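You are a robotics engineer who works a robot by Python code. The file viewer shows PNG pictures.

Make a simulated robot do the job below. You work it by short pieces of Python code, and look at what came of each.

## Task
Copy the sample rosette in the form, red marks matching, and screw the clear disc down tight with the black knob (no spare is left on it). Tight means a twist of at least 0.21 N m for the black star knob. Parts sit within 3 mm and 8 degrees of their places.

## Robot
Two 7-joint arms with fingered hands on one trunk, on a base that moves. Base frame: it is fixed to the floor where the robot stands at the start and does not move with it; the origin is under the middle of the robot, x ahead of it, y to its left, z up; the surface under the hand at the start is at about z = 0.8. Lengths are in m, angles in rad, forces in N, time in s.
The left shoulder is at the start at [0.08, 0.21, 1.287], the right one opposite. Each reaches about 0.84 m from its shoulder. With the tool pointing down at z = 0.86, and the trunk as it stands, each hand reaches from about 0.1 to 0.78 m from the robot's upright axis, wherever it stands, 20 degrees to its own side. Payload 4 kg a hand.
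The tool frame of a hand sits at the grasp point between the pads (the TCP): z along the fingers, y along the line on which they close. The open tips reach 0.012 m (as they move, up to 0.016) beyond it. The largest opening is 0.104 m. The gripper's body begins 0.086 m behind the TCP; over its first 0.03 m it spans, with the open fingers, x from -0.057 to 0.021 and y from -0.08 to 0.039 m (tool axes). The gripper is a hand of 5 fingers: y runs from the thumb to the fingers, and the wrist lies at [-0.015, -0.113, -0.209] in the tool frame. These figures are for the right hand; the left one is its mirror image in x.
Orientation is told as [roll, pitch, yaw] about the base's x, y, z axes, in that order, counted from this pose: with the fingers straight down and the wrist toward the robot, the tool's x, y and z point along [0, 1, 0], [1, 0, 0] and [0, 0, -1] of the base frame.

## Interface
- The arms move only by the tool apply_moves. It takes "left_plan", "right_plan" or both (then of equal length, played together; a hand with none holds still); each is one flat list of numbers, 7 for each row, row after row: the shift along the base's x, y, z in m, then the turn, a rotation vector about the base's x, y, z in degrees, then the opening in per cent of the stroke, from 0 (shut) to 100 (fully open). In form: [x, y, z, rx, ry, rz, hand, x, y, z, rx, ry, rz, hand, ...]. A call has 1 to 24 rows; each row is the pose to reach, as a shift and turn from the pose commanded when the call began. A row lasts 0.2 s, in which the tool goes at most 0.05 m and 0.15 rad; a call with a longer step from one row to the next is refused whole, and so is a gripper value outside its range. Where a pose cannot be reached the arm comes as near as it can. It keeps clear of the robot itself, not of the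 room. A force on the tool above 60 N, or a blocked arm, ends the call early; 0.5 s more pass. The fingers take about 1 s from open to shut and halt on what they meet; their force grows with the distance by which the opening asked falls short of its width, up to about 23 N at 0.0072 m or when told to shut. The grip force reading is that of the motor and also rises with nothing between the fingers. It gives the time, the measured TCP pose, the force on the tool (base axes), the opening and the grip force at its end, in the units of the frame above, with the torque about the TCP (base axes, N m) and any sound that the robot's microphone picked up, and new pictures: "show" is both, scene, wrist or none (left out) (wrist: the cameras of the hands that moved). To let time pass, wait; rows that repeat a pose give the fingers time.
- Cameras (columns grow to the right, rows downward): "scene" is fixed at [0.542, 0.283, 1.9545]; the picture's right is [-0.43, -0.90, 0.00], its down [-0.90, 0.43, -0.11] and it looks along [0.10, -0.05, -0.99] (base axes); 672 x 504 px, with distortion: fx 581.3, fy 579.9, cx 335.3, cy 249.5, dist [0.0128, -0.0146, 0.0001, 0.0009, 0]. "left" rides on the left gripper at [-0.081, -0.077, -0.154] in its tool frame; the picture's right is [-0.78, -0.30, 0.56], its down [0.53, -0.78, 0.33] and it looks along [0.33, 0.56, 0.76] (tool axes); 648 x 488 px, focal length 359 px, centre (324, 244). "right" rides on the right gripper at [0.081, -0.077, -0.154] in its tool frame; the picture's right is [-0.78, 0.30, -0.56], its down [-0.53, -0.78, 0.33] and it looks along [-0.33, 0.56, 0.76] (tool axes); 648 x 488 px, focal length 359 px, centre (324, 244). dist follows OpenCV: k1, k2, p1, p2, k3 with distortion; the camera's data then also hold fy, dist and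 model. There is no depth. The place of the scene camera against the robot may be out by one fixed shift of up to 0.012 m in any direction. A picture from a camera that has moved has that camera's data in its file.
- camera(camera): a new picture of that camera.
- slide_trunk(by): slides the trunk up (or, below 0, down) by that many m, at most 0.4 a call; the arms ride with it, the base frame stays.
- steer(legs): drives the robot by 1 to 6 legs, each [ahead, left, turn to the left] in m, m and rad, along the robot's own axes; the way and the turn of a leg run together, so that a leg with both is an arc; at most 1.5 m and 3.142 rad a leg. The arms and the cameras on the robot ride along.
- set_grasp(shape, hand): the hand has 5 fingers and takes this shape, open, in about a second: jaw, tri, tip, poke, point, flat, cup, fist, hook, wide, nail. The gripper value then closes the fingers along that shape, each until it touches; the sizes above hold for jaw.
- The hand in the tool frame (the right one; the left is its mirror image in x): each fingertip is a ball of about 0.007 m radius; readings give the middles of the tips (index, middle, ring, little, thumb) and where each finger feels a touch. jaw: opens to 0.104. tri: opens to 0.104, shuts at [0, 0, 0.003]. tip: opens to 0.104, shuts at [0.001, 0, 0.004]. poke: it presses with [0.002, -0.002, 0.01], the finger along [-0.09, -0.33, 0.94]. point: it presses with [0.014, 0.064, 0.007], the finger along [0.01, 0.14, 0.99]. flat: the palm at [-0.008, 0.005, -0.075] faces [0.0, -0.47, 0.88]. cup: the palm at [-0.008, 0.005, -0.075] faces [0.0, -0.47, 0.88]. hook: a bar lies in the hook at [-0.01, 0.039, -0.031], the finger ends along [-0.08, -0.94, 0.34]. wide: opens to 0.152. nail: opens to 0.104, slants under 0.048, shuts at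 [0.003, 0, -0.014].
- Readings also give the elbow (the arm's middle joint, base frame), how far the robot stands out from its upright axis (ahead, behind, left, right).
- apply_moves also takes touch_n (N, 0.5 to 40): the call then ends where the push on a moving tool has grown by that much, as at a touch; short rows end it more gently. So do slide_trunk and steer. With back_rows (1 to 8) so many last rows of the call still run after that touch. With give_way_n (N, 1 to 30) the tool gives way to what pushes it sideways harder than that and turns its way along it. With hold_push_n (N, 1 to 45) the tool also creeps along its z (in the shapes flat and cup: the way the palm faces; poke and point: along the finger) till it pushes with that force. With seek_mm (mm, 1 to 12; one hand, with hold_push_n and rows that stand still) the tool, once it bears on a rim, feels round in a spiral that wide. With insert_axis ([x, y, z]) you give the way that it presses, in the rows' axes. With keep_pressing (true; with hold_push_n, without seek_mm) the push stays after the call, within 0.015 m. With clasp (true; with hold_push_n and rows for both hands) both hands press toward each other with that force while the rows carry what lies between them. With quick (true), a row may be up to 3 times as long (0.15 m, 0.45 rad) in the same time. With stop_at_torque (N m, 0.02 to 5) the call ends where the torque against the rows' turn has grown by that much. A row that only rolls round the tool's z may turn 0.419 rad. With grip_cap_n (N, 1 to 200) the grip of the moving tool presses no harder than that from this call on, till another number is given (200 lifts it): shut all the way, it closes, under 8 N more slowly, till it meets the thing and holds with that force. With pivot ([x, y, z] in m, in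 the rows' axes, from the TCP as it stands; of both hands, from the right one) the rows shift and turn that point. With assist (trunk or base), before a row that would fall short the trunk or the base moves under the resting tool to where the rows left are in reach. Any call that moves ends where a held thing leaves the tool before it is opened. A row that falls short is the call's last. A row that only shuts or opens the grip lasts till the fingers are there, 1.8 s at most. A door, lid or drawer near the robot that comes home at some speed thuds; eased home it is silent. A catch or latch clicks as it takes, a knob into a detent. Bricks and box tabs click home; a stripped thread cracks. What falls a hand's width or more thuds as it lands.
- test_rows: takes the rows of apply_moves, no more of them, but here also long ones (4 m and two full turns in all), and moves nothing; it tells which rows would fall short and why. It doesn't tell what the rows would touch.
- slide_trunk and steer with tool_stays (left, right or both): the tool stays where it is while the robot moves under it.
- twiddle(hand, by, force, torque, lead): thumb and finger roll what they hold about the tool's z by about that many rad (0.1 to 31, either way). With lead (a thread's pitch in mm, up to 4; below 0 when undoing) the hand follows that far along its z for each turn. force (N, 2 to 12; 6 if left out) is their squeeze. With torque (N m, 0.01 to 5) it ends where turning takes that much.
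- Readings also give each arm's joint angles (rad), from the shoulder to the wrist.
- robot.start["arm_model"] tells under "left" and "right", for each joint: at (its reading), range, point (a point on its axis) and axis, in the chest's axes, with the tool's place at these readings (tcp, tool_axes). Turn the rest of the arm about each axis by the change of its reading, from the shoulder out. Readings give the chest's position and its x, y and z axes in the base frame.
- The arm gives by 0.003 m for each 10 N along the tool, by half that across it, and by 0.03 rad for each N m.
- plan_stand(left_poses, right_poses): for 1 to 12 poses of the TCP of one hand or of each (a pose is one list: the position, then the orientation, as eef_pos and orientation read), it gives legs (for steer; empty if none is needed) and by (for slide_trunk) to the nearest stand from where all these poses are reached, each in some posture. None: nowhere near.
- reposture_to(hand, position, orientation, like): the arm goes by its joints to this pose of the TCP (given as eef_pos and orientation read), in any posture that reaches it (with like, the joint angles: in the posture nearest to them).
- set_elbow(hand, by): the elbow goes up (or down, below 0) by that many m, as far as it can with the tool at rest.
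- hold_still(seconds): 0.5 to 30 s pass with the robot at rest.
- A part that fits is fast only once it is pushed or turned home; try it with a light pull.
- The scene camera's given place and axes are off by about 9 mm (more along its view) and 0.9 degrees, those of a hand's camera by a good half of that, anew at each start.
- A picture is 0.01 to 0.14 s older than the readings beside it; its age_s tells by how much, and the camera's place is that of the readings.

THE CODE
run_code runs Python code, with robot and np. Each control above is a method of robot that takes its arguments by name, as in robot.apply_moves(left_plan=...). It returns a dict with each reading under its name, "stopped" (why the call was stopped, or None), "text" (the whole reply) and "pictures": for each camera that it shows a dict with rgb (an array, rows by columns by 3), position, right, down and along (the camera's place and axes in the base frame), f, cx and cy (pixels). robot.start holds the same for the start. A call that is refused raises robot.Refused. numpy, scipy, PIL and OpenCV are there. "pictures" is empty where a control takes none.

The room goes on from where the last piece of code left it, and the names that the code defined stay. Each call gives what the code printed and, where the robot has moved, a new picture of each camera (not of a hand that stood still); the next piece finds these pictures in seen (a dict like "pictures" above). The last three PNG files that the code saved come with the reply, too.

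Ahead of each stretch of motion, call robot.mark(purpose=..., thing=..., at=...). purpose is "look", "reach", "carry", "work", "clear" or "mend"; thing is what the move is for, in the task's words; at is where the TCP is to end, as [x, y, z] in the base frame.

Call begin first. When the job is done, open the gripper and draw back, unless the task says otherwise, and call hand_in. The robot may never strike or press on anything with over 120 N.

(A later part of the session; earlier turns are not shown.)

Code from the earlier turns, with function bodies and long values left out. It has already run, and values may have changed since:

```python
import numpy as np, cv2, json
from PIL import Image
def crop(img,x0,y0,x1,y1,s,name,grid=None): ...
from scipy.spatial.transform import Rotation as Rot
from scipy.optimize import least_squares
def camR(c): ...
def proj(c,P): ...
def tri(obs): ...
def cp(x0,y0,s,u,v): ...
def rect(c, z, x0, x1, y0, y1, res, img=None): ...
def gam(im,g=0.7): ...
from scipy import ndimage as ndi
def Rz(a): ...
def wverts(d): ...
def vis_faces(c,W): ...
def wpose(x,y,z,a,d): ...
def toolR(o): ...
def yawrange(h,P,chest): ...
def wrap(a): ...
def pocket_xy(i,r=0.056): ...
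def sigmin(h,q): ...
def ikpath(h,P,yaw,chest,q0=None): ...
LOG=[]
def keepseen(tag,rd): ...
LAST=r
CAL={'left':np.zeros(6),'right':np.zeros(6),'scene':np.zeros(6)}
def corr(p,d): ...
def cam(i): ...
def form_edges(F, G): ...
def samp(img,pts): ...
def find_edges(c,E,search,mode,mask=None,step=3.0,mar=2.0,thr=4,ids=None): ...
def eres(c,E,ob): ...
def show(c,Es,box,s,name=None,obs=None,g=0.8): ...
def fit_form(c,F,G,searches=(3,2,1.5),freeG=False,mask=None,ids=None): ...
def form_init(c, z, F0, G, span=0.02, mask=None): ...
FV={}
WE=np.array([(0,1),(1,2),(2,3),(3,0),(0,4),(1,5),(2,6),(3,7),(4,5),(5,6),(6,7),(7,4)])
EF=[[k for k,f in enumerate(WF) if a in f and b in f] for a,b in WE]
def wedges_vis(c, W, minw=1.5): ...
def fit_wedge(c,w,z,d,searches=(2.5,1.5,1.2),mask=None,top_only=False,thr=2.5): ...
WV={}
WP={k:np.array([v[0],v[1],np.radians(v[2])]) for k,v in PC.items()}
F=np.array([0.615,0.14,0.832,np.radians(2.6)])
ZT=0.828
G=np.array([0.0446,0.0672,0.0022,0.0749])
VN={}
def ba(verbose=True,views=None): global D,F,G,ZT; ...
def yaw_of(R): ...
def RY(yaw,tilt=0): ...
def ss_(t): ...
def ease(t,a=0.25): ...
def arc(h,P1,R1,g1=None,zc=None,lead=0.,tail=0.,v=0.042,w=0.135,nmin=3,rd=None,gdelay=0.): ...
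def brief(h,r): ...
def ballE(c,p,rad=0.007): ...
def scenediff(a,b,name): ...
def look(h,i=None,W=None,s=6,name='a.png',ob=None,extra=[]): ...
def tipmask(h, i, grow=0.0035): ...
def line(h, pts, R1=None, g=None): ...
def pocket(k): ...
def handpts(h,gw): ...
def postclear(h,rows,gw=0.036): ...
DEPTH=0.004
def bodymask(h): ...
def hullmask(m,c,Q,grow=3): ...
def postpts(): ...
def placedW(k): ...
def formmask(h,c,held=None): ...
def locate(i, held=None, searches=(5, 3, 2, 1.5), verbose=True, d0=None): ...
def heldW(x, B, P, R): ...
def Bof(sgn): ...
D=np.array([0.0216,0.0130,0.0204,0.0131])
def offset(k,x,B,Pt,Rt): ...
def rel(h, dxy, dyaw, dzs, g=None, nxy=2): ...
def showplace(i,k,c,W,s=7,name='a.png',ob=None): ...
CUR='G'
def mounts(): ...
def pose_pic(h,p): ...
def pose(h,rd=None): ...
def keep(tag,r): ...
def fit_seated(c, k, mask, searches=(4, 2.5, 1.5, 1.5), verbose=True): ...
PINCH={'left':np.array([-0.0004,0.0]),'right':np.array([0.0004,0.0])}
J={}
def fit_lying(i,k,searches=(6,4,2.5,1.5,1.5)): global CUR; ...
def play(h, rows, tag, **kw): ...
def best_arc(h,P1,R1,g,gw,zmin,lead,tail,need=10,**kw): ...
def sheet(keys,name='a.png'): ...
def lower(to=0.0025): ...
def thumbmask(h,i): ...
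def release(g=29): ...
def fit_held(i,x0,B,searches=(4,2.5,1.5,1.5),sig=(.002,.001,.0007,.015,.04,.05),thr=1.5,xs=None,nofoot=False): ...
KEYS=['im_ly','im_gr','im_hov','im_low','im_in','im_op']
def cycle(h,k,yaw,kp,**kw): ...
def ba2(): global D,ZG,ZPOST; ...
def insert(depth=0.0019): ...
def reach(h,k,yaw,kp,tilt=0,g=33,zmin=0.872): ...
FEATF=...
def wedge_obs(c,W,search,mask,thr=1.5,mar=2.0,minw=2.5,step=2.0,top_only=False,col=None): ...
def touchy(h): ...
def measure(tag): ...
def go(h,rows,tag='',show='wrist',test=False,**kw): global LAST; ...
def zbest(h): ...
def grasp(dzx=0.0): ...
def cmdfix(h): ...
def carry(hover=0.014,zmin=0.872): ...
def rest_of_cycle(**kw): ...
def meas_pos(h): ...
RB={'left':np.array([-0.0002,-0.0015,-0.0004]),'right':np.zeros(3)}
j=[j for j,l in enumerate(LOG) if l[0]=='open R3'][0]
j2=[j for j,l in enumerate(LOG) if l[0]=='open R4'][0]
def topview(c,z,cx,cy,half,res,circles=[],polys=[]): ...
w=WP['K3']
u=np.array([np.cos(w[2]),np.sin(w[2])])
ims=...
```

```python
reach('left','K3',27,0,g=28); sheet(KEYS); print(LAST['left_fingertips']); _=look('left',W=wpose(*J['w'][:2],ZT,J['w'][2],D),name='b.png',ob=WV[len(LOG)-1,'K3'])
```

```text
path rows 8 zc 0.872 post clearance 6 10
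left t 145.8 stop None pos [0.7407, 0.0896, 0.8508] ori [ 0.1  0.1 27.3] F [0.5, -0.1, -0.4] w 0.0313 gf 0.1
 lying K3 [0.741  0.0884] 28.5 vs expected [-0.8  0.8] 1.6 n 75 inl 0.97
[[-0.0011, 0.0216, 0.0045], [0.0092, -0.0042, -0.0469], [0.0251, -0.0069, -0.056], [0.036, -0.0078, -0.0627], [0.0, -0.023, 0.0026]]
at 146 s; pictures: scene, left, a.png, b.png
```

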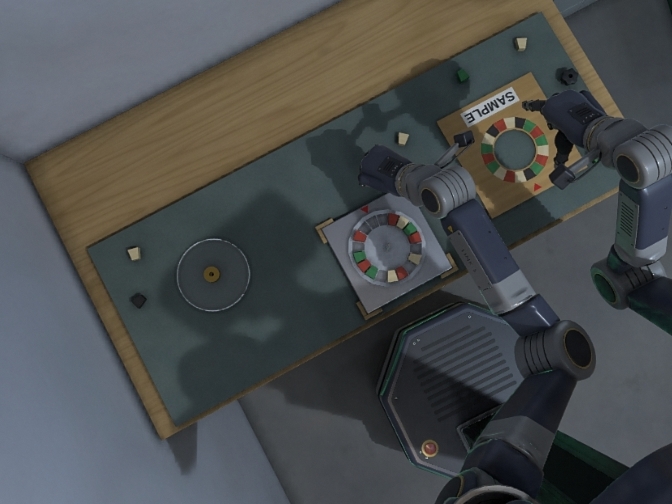

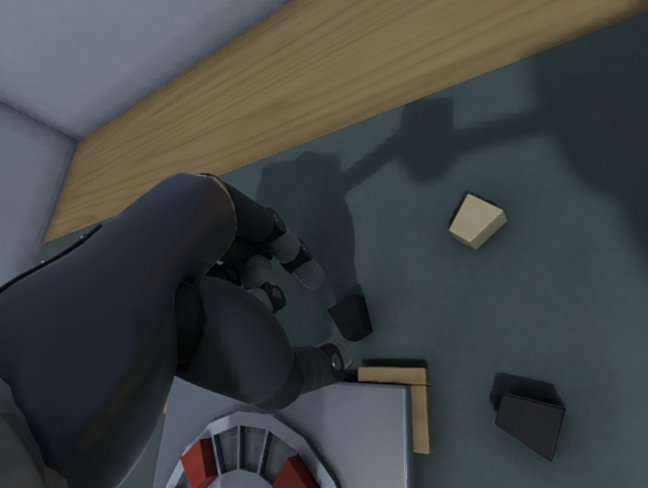

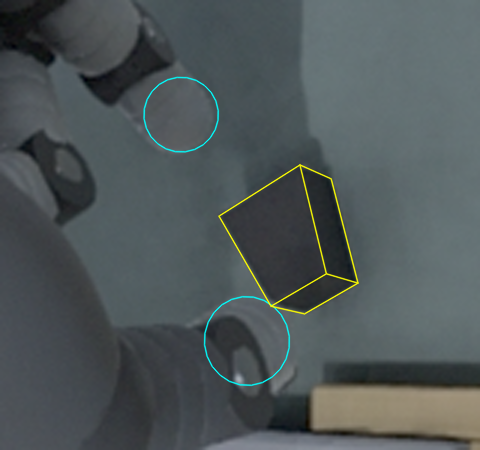

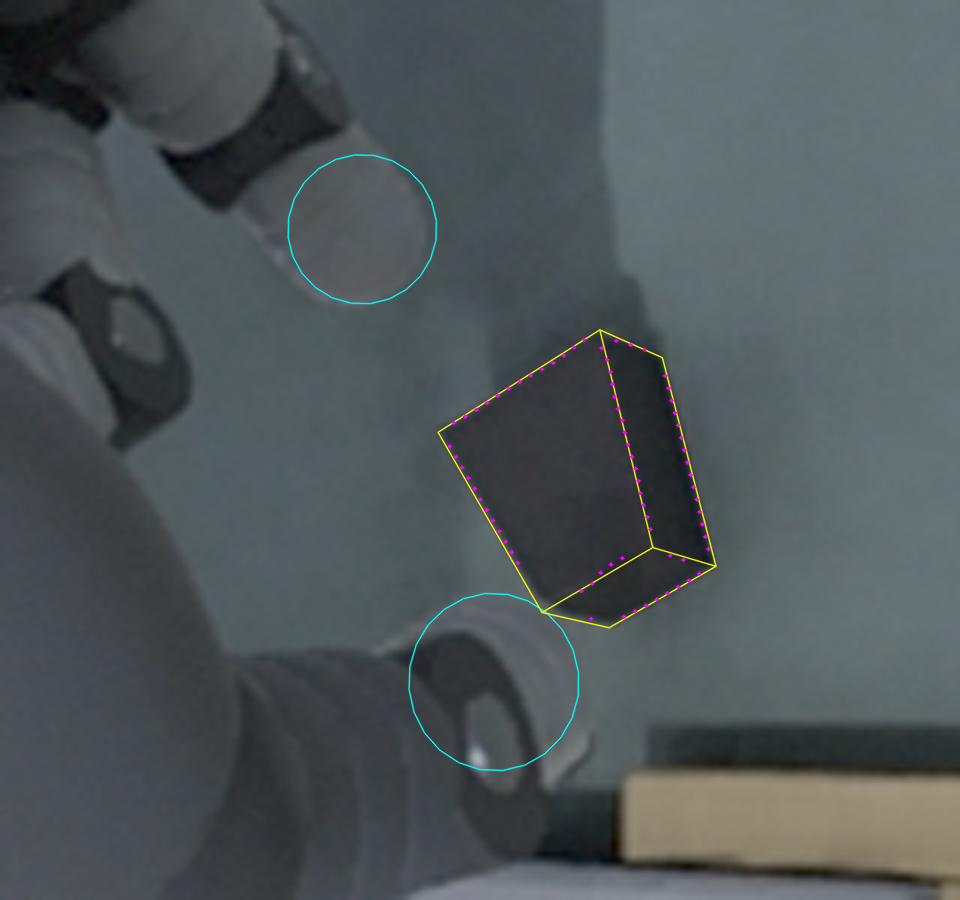

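```python
PINCH['left']=np.array([-0.0004,-0.0018])
try: rest_of_cycle()
finally: PINCH['left']=np.array([-0.0004,0.0])
```

```text
left t 148.2 stop None pos [0.7432, 0.0892, 0.8271] ori [-0.2 -0.2 28.3] F [0.8, 0.1, 0.8] w 0.0176 gf 4.8
 touch [[-0.0009, 0.0121, 0.0033], None, None, None, [0.0003, -0.0105, 0.0032]]
 top by pose [ 2.3 -2.   2. ]
 held mm [0.04 1.5  2.12] deg [0.  0.1 1.2] n 59 med 0.3 inl 0.88
 path rows 7 zc 0.872 post clearance 16 23
left t 149.9 stop None pos [0.6624, 0.1463, 0.8565] ori [0.1 0.2 3.9] F [0.2, -0.2, -1.4] w 0.0182 gf 5.2
 form fit n 207 med 0.08 inl 0.99 tool seen-read mm [1.2 0.1 0.6] deg [-0.   -0.02 -0.08]
 touch y 1.25
 held mm [0.6  1.4  2.41] deg [ 0.   1.1 -1. ] n 58 med 0.4 inl 0.86
 to go mm: radial 0.73 tang -0.69  yaw -2.2  foot over walls 13.1
left t 151.0 stop None pos [0.6653, 0.1442, 0.8461] ori [0.2 0.2 2. ] F [0.3, -0.5, -0.6] w 0.0182 gf 4.9
 form fit n 188 med 0.07 inl 1.0 tool seen-read mm [ 1.4 -0.1 -0.8] deg [-0.03 -0.01  0.07]
 touch y 1.45
 held mm [1.37 1.6  2.68] deg [0.1 1.3 2.2] n 55 med 0.33 inl 0.89
 to go mm: radial -1.10 tang -0.38  yaw 2.9  foot over walls 2.0
left t 152.1 stop None pos [0.6646, 0.1455, 0.8423] ori [0.2 0.1 4.6] F [-0.3, 1.4, 1.8] w 0.019 gf 4.8
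 form fit n 167 med 0.07 inl 1.0 tool seen-read mm [ 0.3 -0.9  0.8] deg [-0.03 -0.03 -0.08]
 touch y 1.1
 held mm [0.97 1.68 2.82] deg [0.2 0.8 0.3] n 39 med 0.12 inl 0.87
 to go mm: radial 0.41 tang 0.31  yaw -1.6  foot over walls -1.3
left t 153.6 stop None pos [0.6642, 0.1459, 0.842] ori [0.2 0.1 4.6] F [-0.4, 0.5, 0.7] w 0.0289 gf 0.1
 seat 0 mm [-0.27  0.36  2.08] deg [-1.9 -2.8  0.5] top over walls 11.2 n 27 med 0.61
 seated: False
[[-0.2, 1.0, -0.9], [1.1, -1.0, -0.1], [-1.7, -0.2, -1.1], [-0.2, -0.7, 0.0], [0.4, 0.6, -0.6], [0.3, 0.6, -1.0]]
at 154 s; pictures: scene, left, a.png
```

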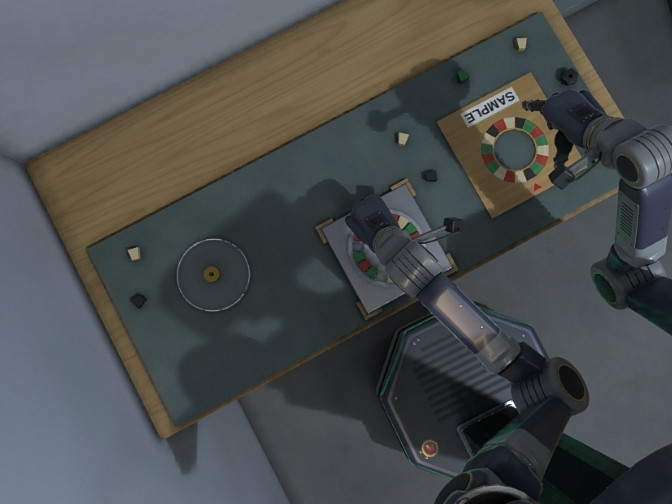

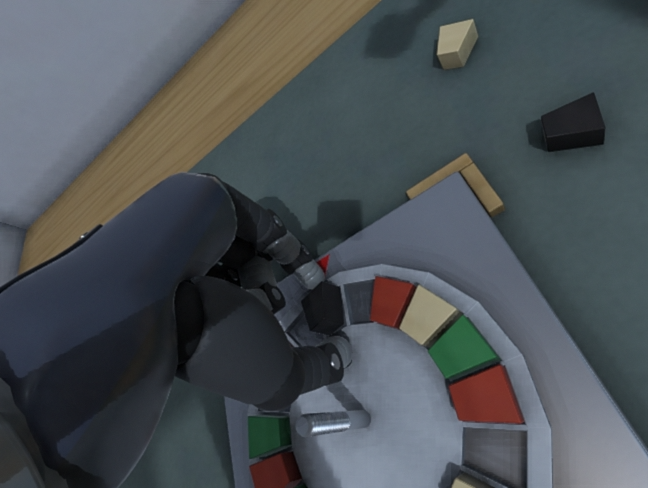

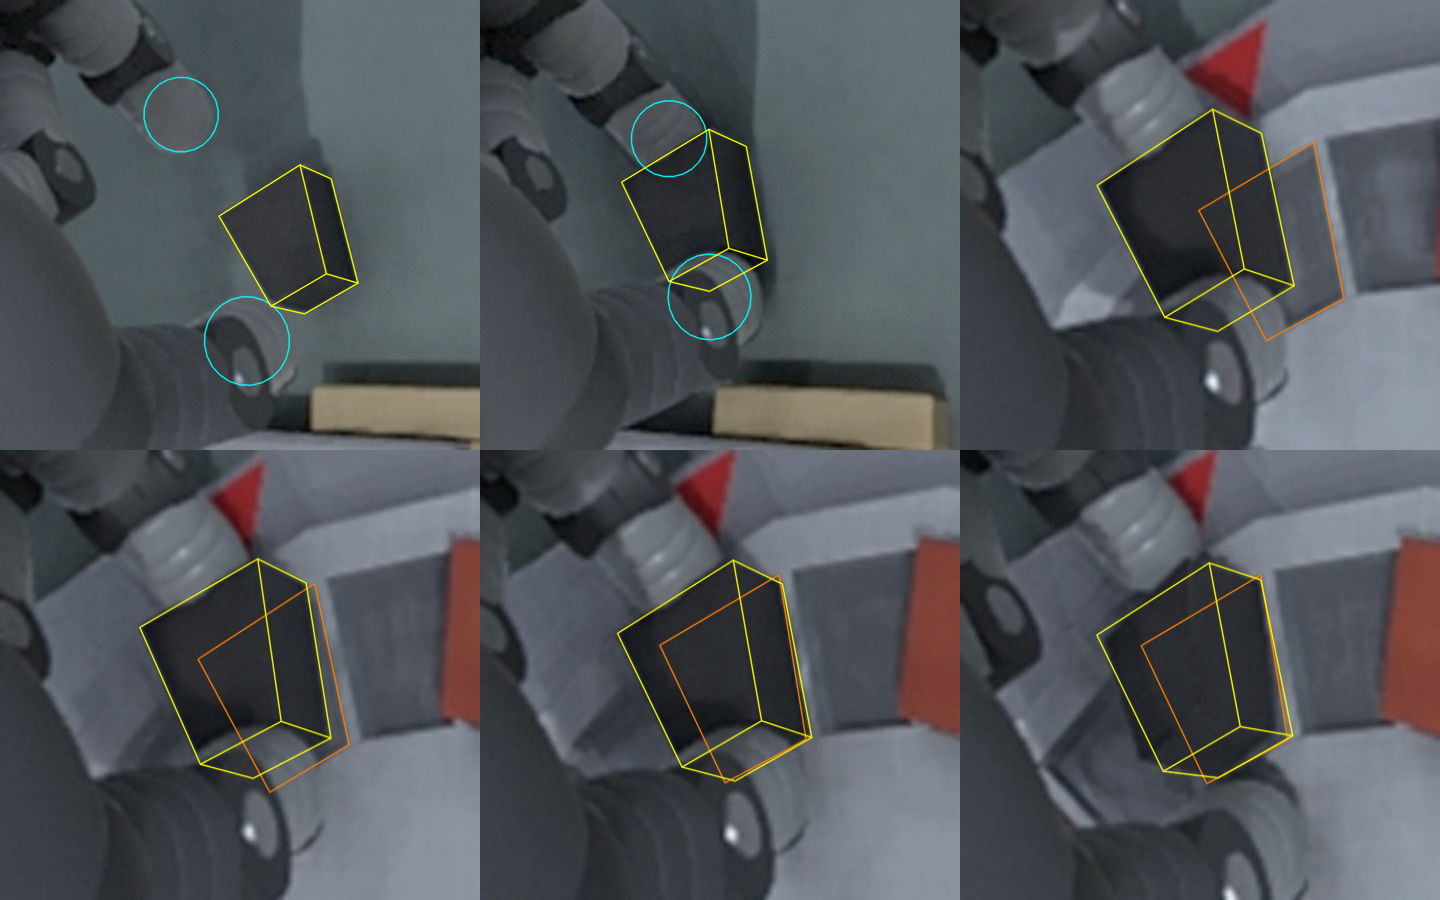

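```python
def avgpic(h,n=6):
    ps=[robot.camera(camera=h)['pictures'][h] for _ in range(n)]
    p=dict(ps[0]); p['rgb']=np.mean([q['rgb'].astype(float) for q in ps],0); return p
pa=avgpic('left'); i=len(LOG)-1
def stretch(im,lo,hi,g=0.7): return (255*np.clip((im-lo)/(hi-lo),0,1)**g).astype(np.uint8)
crop(stretch(pa['rgb'],10,110),280,255,375,365,10,'a.png')
crop(stretch(LOG[i-1][2]['rgb'].astype(float),10,110),280,255,375,365,10,'b.png')
print(LAST['text'][:520])
```

```text
t: 153.6
left_eef_pos: [0.6642, 0.1459, 0.842]
left_orientation: [0.003, 0.001, 0.08]
left_contact_force: [-0.4, 0.5, 0.7]
left_mean force: [0.22, -0.1, 0.66]
left_ft_torque: [-0.03, 0.01, -0.02]
left_grip_width: 0.0289
left_finger_force: 0.1
left_shape: tip
left_fingertips: [[0.0002, 0.0226, 0.0038], [0.0081, -0.0041, -0.0473], [0.0244, -0.0054, -0.0578], [0.0369, -0.0081, -0.0638], [0.0002, -0.0227, 0.0029]]
left_joint angles: [-1.264, 0.771, 1.515, 1.693, -0.593, -1.075, -0.307]
left_elbow: [0.2736, 0.036, 1.001
at 154 s; pictures: a.png, b.png
```

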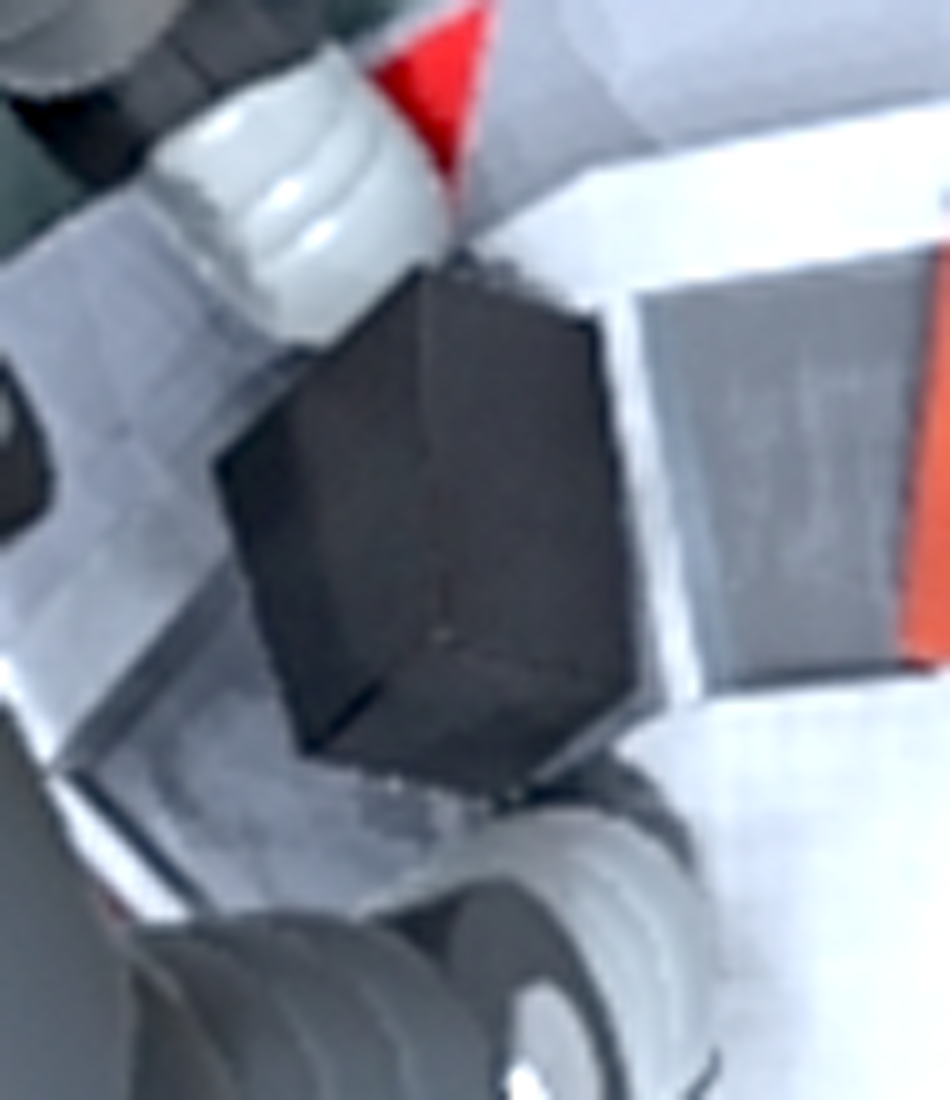

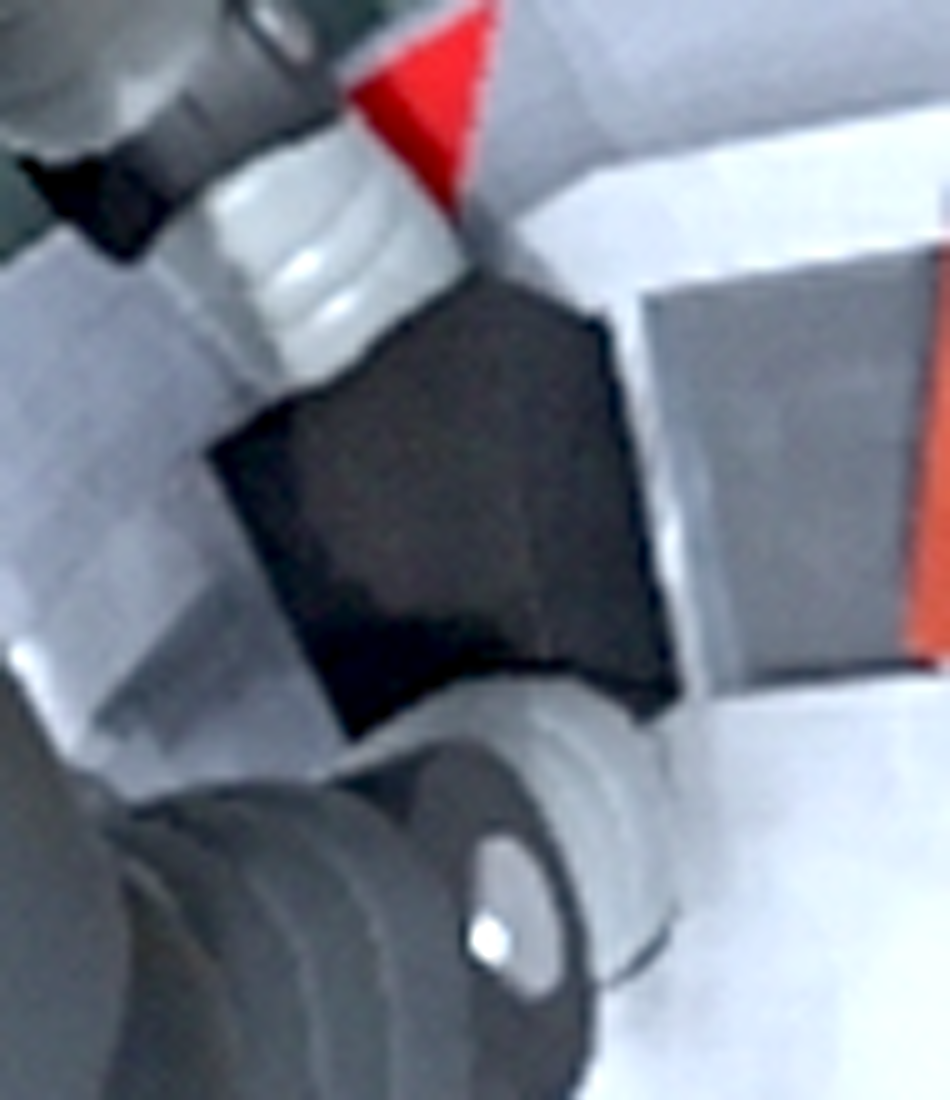

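```python
c,Pt,Rt,ob,d=locate(i,placedW(0))
def pnp_pocket(c,k,corners):
    xy,a=pocket(k); A=Rz(np.radians(a)); o=np.r_[xy,F[2]]
    Wl=lambda x:wverts(D)@Rot.from_rotvec(x[3:]).as_matrix().T+x[:3]
    idx=list(corners); uv=np.array([corners[j] for j in idx])
    s=least_squares(lambda x:np.r_[(proj(c,(Wl(x)@A.T+o)[idx])-uv).ravel(),(x[2]-0.011)/0.004],[0,0,0.011,0,0,0],x_scale=[1e-3]*3+[.05]*3)
    print('top middle (radial, tang, over walls) mm',np.round(s.x[:3]*1e3,2),'deg',np.round(np.degrees(s.x[3:]),1),'rms',np.sqrt(np.mean(s.fun**2)).round(2))
    print(np.round(Wl(s.x)*1e3,1)); return s.x,Wl(s.x)@A.T+o
cn={0:(422,268),1:(213,465),2:(305,755),3:(442,635),4:(597,320),7:(635,690),6:(515,795)}
xk,Wk=pnp_pocket(c,0,{k:cp(280,255,10,*v) for k,v in cn.items()})
print('tool',np.round(Rz(np.radians(pocket(0)[1])).T@(Pt-np.r_[pocket(0)[0],F[2]])*1e3,1))
c2=dict(c); c2['rgb']=stretch(pa['rgb'],10,110,1); _=showplace(i,0,c2,Wk,s=8)
```

```text
form fit n 170 med 0.08 inl 1.0 tool seen-read mm [ 0.2 -0.9  0.7] deg [-0.03 -0.01 -0.06]
top middle (radial, tang, over walls) mm [3.2  4.37 8.44] deg [-17.8  10.8   1.8] rms 0.59
[[ 14.4  -5.3   9.5]
 [ 13.2  14.1   3.3]
 [ -7.8  10.5   8.5]
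 [ -7.   -1.8  12.4]
 [ 12.   -9.3  -2.8]
 [ 10.8  10.1  -8.9]
 [-10.2   6.5  -3.7]
 [ -9.4  -5.8   0.2]]
tool [-1.8 -1.6 14. ]
at 154 s; pictures: a.png
```

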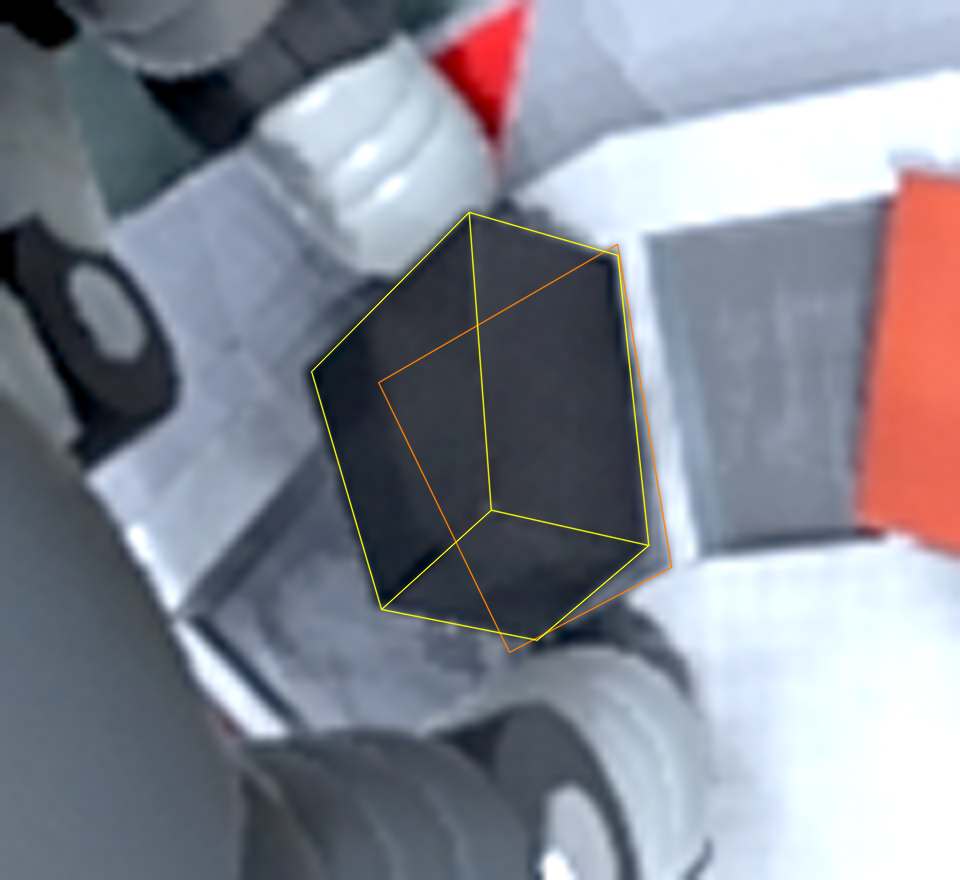

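```python
def wedge_obs(c,W,search,mask,thr=1.5,mar=2.0,minw=2.5,step=2.0,top_only=False,col=None):
    col=CUR if col is None else col
    img=cv2.GaussianBlur(c['rgb'].astype(np.float32),(0,0),0.6); H_,W_=img.shape[:2]; out=[]; vf=vis_faces(c,W)
    uvW=proj(c,W); uv=uvW[WE]; cen=uvW.mean(0); ss=np.arange(-search-3,search+3.01,0.25); sm=ss[2:-2]
    for j in ([0,1,2,3] if top_only else wedges_vis(c,W,minw)):
        p,q=uv[j]; l=np.linalg.norm(q-p); inner=all(k in vf for k in EF[j]) and not top_only
        if l<2*mar+1:continue
        t=(q-p)/l; n=np.array([t[1],-t[0]]); k=max(1,int((l-2*mar)/step))
        if n@((p+q)/2-cen)<0:n=-n
        for s in mar+(np.arange(k)+.5)*(l-2*mar)/k:
            m=p+t*s
            if not(4<m[0]<W_-5 and 4<m[1]<H_-5):continue
            if mask is not None and mask[int(round(m[1])),int(round(m[0]))]:continue
            pr=samp(img,m+ss[:,None,None]*n+np.array([-1.5,-.5,.5,1.5])[None,:,None]*t).mean(1); dp=pr[4:]-pr[:-4]
            if inner: g=ndi.gaussian_filter1d(np.linalg.norm(dp,axis=1)/1.732,4.0)*1.3
            elif col=='K': g=np.linalg.norm(dp,axis=1)/1.732*(dp.max(1)>0)
            else: f=FEATF[col](pr); g=f[:-4]-f[4:]
            pk=[a for a in range(1,len(g)-1) if g[a]>=g[a-1] and g[a]>g[a+1] and g[a]>thr and abs(sm[a])<=search+0.5]
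            if not pk:continue
            if inner or col!='K': a=max(pk,key=lambda a:g[a]*np.exp(-0.5*(sm[a]/search/1.5)**2))
            else: gm=max(g[a] for a in pk); a=[a for a in pk if g[a]>=0.3*gm][0]
            lo,hi=max(0,a-6),min(len(g),a+7)
            w=np.clip(g[lo:hi]-0.6*g[a],0,None); out.append((j,*(m+(w*sm[lo:hi]).sum()/w.sum()*n),g[a]))
    return np.array(out).reshape(-1,4)
ca=dict(c); ca['rgb']=pa['rgb']; xy,a=pocket(0); A=Rz(np.radians(a)); o=np.r_[xy,F[2]]
Wl=lambda x:wverts(D)@Rot.from_rotvec(x[3:]).as_matrix().T+x[:3]
x=xk.copy()
for s in (2,1.5,1.5):
    ob=wedge_obs(ca,Wl(x)@A.T+o,s,thumbmask('left',i),thr=0.8,col='K')
    x=least_squares(lambda x:eres(ca,(Wl(x)@A.T+o)[WE],ob),x,loss='cauchy',f_scale=0.4,x_scale=[1e-3]*3+[.05]*3).x
print(np.round(x[:3]*1e3,1),np.degrees(x[3:]).round(1))
def height(p): # height of the form under pocket-frame points
    r_=p[:,0]+(G[0]+G[1])/2; ins=(r_>0.0445)&(r_<0.0675)&(abs(p[:,1])<r_*np.tan(np.radians(10))-0.00076); return np.where(ins,-DEPTH,0)
for z in (0.010,0.011,0.012,0.013,0.014):
    s=least_squares(lambda y:eres(ca,(Wl(np.r_[y[:2],z,y[2:]])@A.T+o)[WE],ob),np.r_[x[:2]-(z-x[2])*0.5,x[3:]],loss='cauchy',f_scale=0.4,x_scale=[1e-3]*2+[.05]*3); y=np.r_[s.x[:2],z,s.x[2:]]; W=Wl(y)
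    print(z,np.round(y[:2]*1e3,1),np.degrees(y[3:]).round(1),'cost',round(s.cost,2),'foot',np.round(W[4:]*1e3,1).tolist())
_=showplace(i,0,c2,Wl(x)@A.T+o,s=8,ob=ob)
CUR='K'
for j in range(i-4,i): print(LOG[j][0],end=''); fit_held(j,np.array([0.0005,0.0012,0.002,0,0,0]),J['B'],xs=J['x'],sig=(.002,.003,.003,.015,.035,.05))
```

```text
[ 0.6  1.  14.5] [-17.5  11.3   5.1]
0.01 [2.6 3.7] [-17.3  10.1   1.7] cost 6.03 foot [[11.6, -9.9, -1.2], [10.5, 9.6, -7.2], [-10.6, 6.0, -2.3], [-9.9, -6.5, 1.5]]
0.011 [2.1 3.1] [-17.5  10.4   1.7] cost 5.44 foot [[11.1, -10.5, -0.2], [9.9, 8.9, -6.3], [-11.1, 5.3, -1.2], [-10.4, -7.1, 2.6]]
0.012 [1.7 2.5] [-17.5  10.6   2.4] cost 5.11 foot [[10.7, -11.0, 0.7], [9.3, 8.4, -5.3], [-11.7, 4.6, -0.2], [-10.8, -7.8, 3.7]]
0.013 [1.2 1.9] [-17.5  10.9   3.3] cost 4.95 foot [[10.4, -11.5, 1.6], [8.6, 8.0, -4.4], [-12.2, 3.8, 0.9], [-11.1, -8.6, 4.7]]
0.014 [0.8 1.2] [-17.4  11.3   4.9] cost 4.83 foot [[10.1, -11.9, 2.5], [7.8, 7.5, -3.4], [-12.9, 2.8, 2.1], [-11.4, -9.5, 5.8]]
grip K3 held mm [0.08 1.65 2.13] deg [ 0.2 -0.6  1.6] n 57 med 0.19 inl 0.89
hover K3 held mm [0.99 1.88 3.07] deg [ 0.1  0.1 -0.3] n 56 med 0.12 inl 0.93
low K3 held mm [1.5  1.84 2.73] deg [0.2 0.3 2.6] n 55 med 0.18 inl 0.85
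in K3 held mm [0.98 1.79 2.39] deg [ 0.2 -0.3 -0. ] n 56 med 0.1 inl 0.95
at 154 s; pictures: a.png
```

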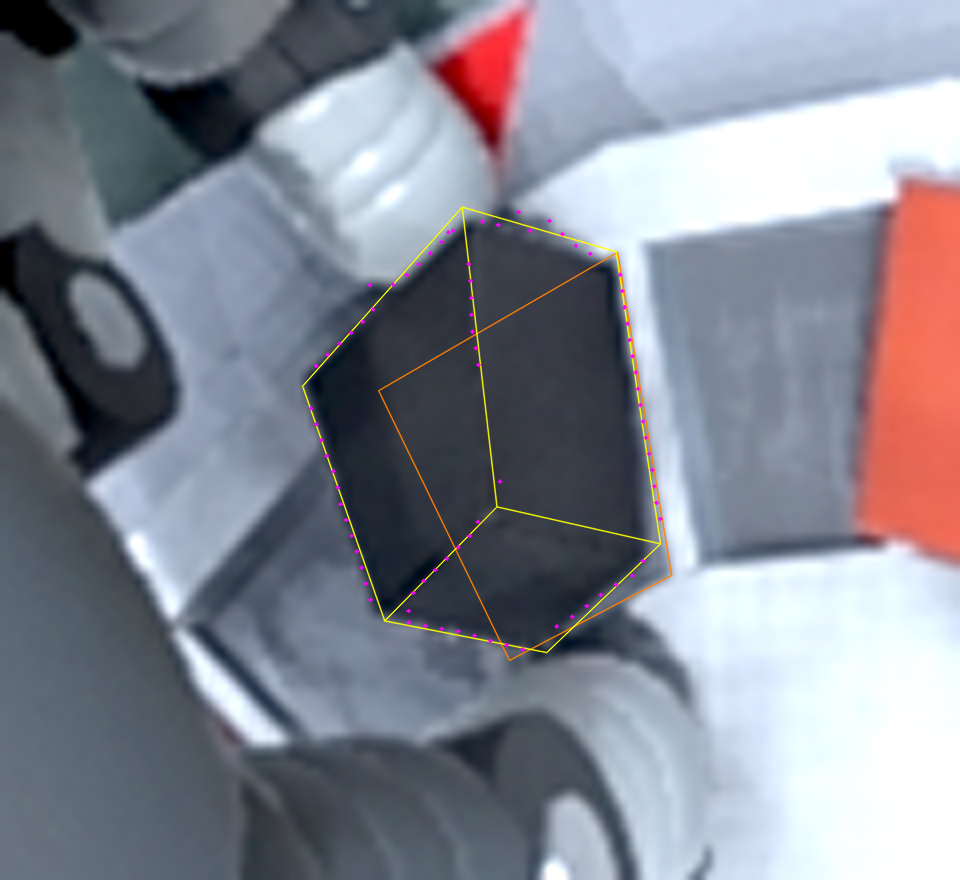

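```python
robot.mark(purpose='mend',thing='black wedge',at=[*map(float,pocket(0)[0]),0.85])
d_=A@np.array([0.0027,0.002,0])
r=go('left',[[d_[0],d_[1],0.0002,0,0,0,29],[d_[0],d_[1],0.0002,0,0,0,0]],'regrip K3',grip_cap_n=5); print(r.get('left_touch'))
if r.get('left_touch') and r['left_touch'][0] and r['left_touch'][4]:
    r=go('left',[[0,0,0.003,0,0,0,0],[0,0,0.007,0,0,0,0],[0,0,0.009,0,0,0,0]],'relift K3'); print(r.get('left_touch'))
pa=avgpic('left'); i=len(LOG)-1
crop(stretch(pa['rgb'],10,110),280,255,375,365,10,'a.png')
```

```text
left t 154.9 stop None pos [0.6645, 0.148, 0.843] ori [0.2 0.1 4.6] F [-0.5, 0.3, 1.3] w 0.0158 gf 4.7
[[0.0, 0.0104, 0.0036], None, None, None, [0.0, -0.0118, 0.004]]
left t 155.8 stop None pos [0.6651, 0.1467, 0.8503] ori [0.1 0.1 4.6] F [-0.4, -0.3, 0.9] w 0.0151 gf 5.1
[[-0.0003, 0.0097, 0.0035], None, None, None, [0.0005, -0.011, 0.0035]]
at 156 s; pictures: scene, left, a.png
```

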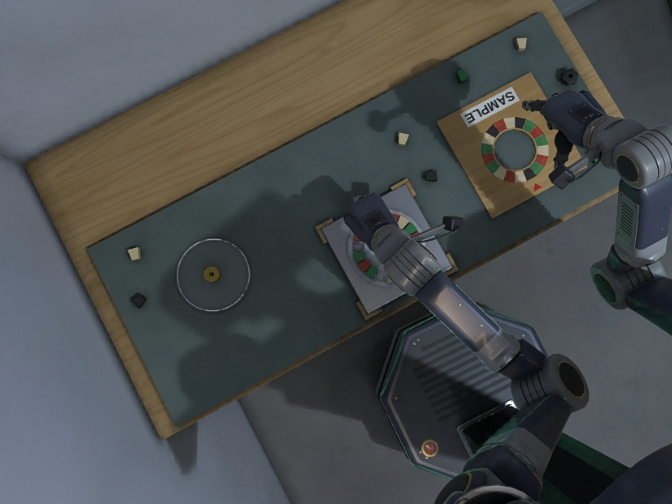

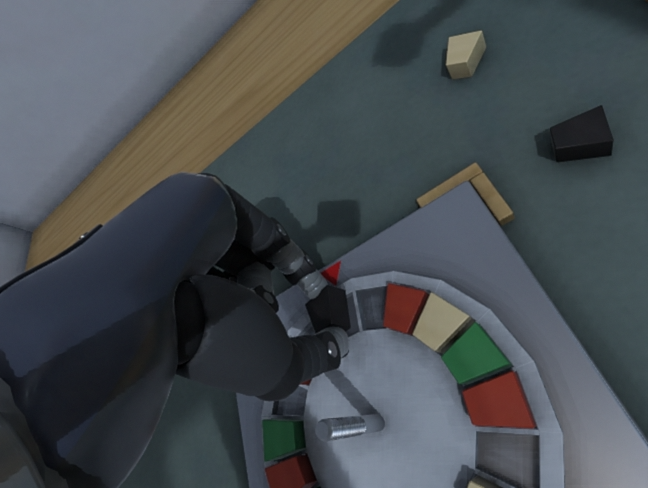

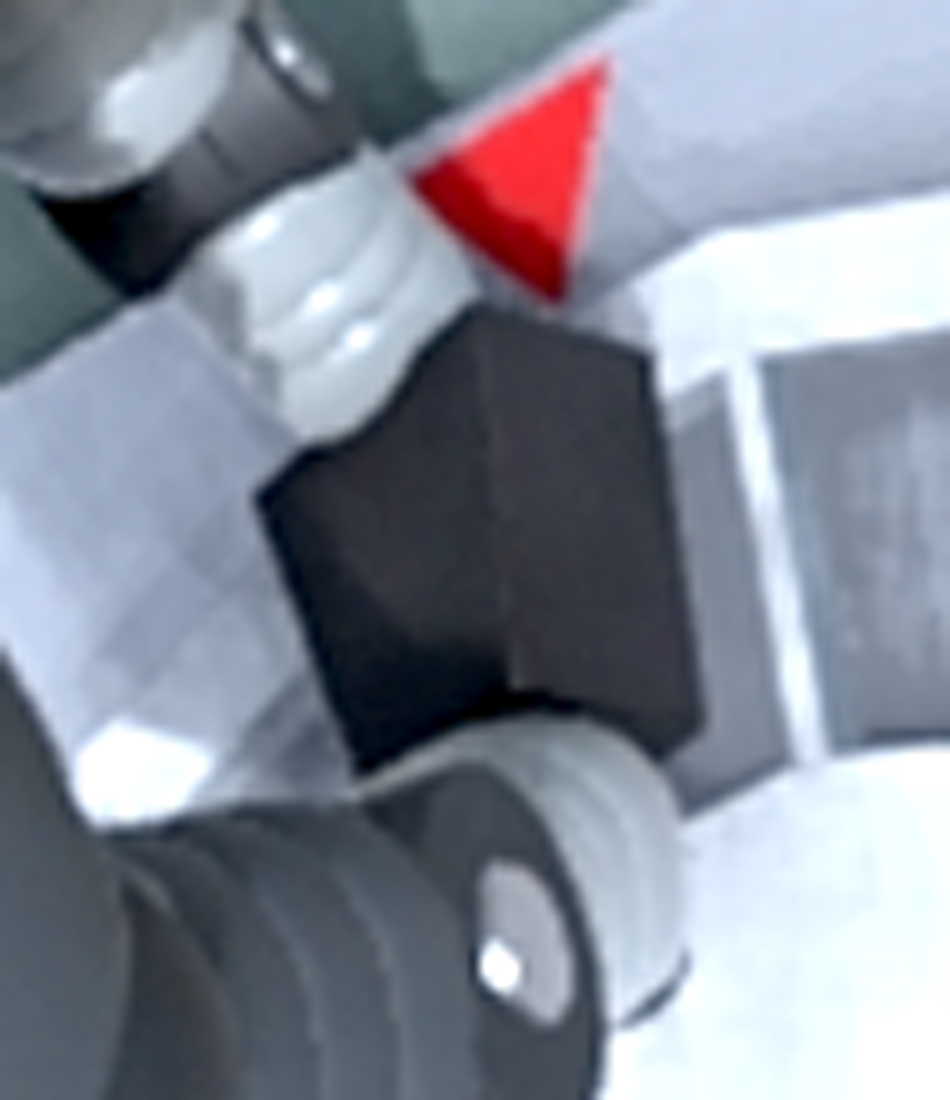

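```python
def denoise(i,n=5):
    # still pictures cost nothing: average a few of them
    t_,h,p,rd=LOG[i]; q=dict(p); q['rgb']=np.mean([p['rgb'].astype(np.float32)]+[robot.camera(camera=h)['pictures'][h]['rgb'].astype(np.float32) for _ in range(n)],0); LOG[i]=(t_,h,q,rd)
denoise(i)
P,R=pose('left'); c0=cam(i); B=Bof(1)
cn={0:(480,305),1:(255,495),2:(358,780),3:(515,685),4:(650,352),7:(705,735)}; idx=list(cn); uv=np.array([cp(280,255,10,*cn[k]) for k in idx])
s=least_squares(lambda x:np.r_[(proj(c0,heldW(x,B,P,R)[idx])-uv).ravel(),(x[1]+0.0007)/0.0003],[0,0,0.003,0,0,0],x_scale=[1e-3]*3+[.05]*3); print(np.round(s.x[:3]*1e3,2),np.degrees(s.x[3:]).round(1),np.sqrt(np.mean(s.fun**2)))
x0=s.x.copy(); x0[3]=0
x,obw=fit_held(i,x0,B,searches=(2,1.5,1.5),sig=(.003,.0004,.002,.05,.2,.1),thr=0.8)
c,Pt,Rt,ob,d=locate(i,heldW(x,B,P,R)); offset(0,x,B,Pt,Rt)
c2=dict(c); c2['rgb']=stretch(c['rgb'],10,140,1); _=showplace(i,0,c2,heldW(x,B,Pt,Rt),s=8,ob=obw)
```

```text
[ 0.79 -0.55  0.88] [ 10.3 -13.    0.1] 0.9228339613470014
 held mm [ 1.98 -0.71  2.53] deg [  3.5 -17.5   3.2] n 64 med 0.18 inl 0.89
 form fit n 192 med 0.07 inl 0.99 tool seen-read mm [ 0.2 -0.2  0.1] deg [-0.01 -0.   -0.03]
 to go mm: radial 0.45 tang 1.50  yaw 1.8  foot over walls 7.7
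at 156 s; pictures: a.png
```

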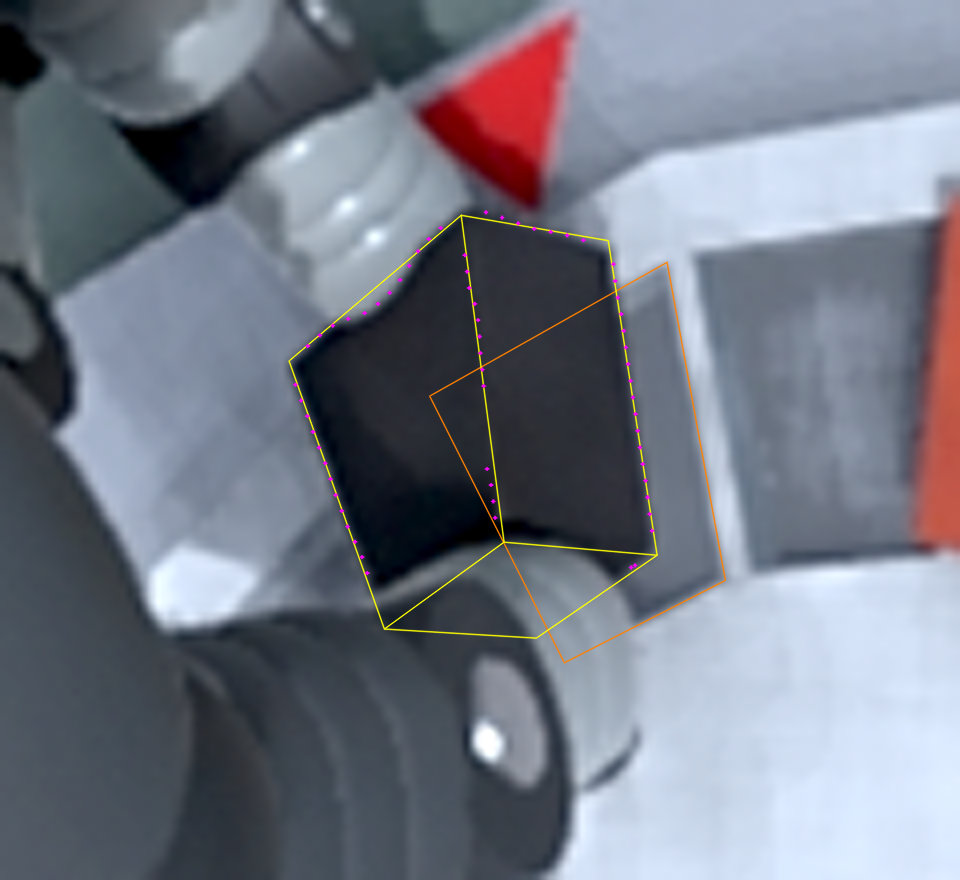

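```python
denoise(i,12); c0=cam(i)
g_=c0['rgb'].mean(2); crop(cv2.applyColorMap(stretch(g_,12,48,1),cv2.COLORMAP_TURBO)[...,::-1].copy(),295,275,365,345,14,'b.png')
def fit_held(i,x0,B,searches=(4,2.5,1.5,1.5),sig=(.002,.001,.0007,.015,.04,.05),thr=1.5,xs=None,nofoot=False,ret=False):
    h=LOG[i][1]; c=cam(i); P,R=pose(h,LOG[i][3]); m=thumbmask(h,i); x=np.array(x0 if xs is None else xs,float); sig=np.array(sig); x0=np.array(x0)
    if nofoot: x0=np.r_[x[0],x0[1:3],x[3:]]; sig=np.r_[.001,sig[1:3],.015,.03,.05]
    ie=0 if B[1,0]>0 else 2
    for s in searches:
        W=heldW(x,B,P,R); ob=wedge_obs(c,W,s,m,thr)
        if nofoot: ob=ob[ob[:,0]<8]
        k=np.where(ob[:,0]==ie)[0]
        if len(k)>5:  # the index bulges over this edge: keep its two ends and its outermost points
            e=eres(c,W[WE],ob[k]); e=e*np.sign(eres(c,W[WE],np.array([[ie,*proj(c,W[:4].mean(0)),0]]))[0]); n=len(k)
            good=(np.arange(n)<2)|(np.arange(n)>=n-2)|(e<=np.quantile(e,0.4)); ob=np.delete(ob,k[~good],0)
        def f(y):
            e=eres(c,heldW(y,B,P,R)[WE],ob); k=max(0.5,s/3.5); return np.r_[np.sign(e)*np.sqrt(k*k*np.log1p((e/k)**2))/1.0,(y-x0)/sig]
        o=least_squares(f,x,x_scale=[1e-3]*3+[.05]*3); x=o.x
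    e=eres(c,heldW(x,B,P,R)[WE],ob); J['q']=np.mean(abs(e)<0.8)*min(1,len(ob)/38)
    print(' held mm',np.round(x[:3]*1e3,2),'deg',np.round(np.degrees(x[3:]),1),'n',len(ob),'med',np.median(abs(e)).round(2),'inl',np.mean(abs(e)<0.8).round(2))
    return x,ob
for xs in (x,s.x):
    x1,obw=fit_held(i,np.r_[0.001,-0.0005,0.0025,0.05,-0.28,0],B,searches=(2,1.5,1.5),sig=(.003,.0005,.002,.1,.2,.1),thr=0.6,xs=xs)
c,Pt,Rt,ob,d=locate(i,heldW(x1,B,P,R)); offset(0,x1,B,Pt,Rt)
c2=dict(c); c2['rgb']=stretch(c['rgb'],10,140,1); _=showplace(i,0,c2,heldW(x1,B,Pt,Rt),s=8,ob=obw)
```

```text
held mm [ 1.77 -0.46  2.22] deg [  6.4 -17.    1.4] n 59 med 0.14 inl 0.98
 held mm [ 1.77 -0.46  2.18] deg [  6.4 -17.1   1.4] n 60 med 0.13 inl 1.0
 form fit n 192 med 0.07 inl 0.99 tool seen-read mm [ 0.2 -0.2  0.1] deg [-0.01 -0.   -0.03]
 to go mm: radial 0.81 tang 1.64  yaw 0.5  foot over walls 8.1
at 156 s; pictures: b.png, a.png
```

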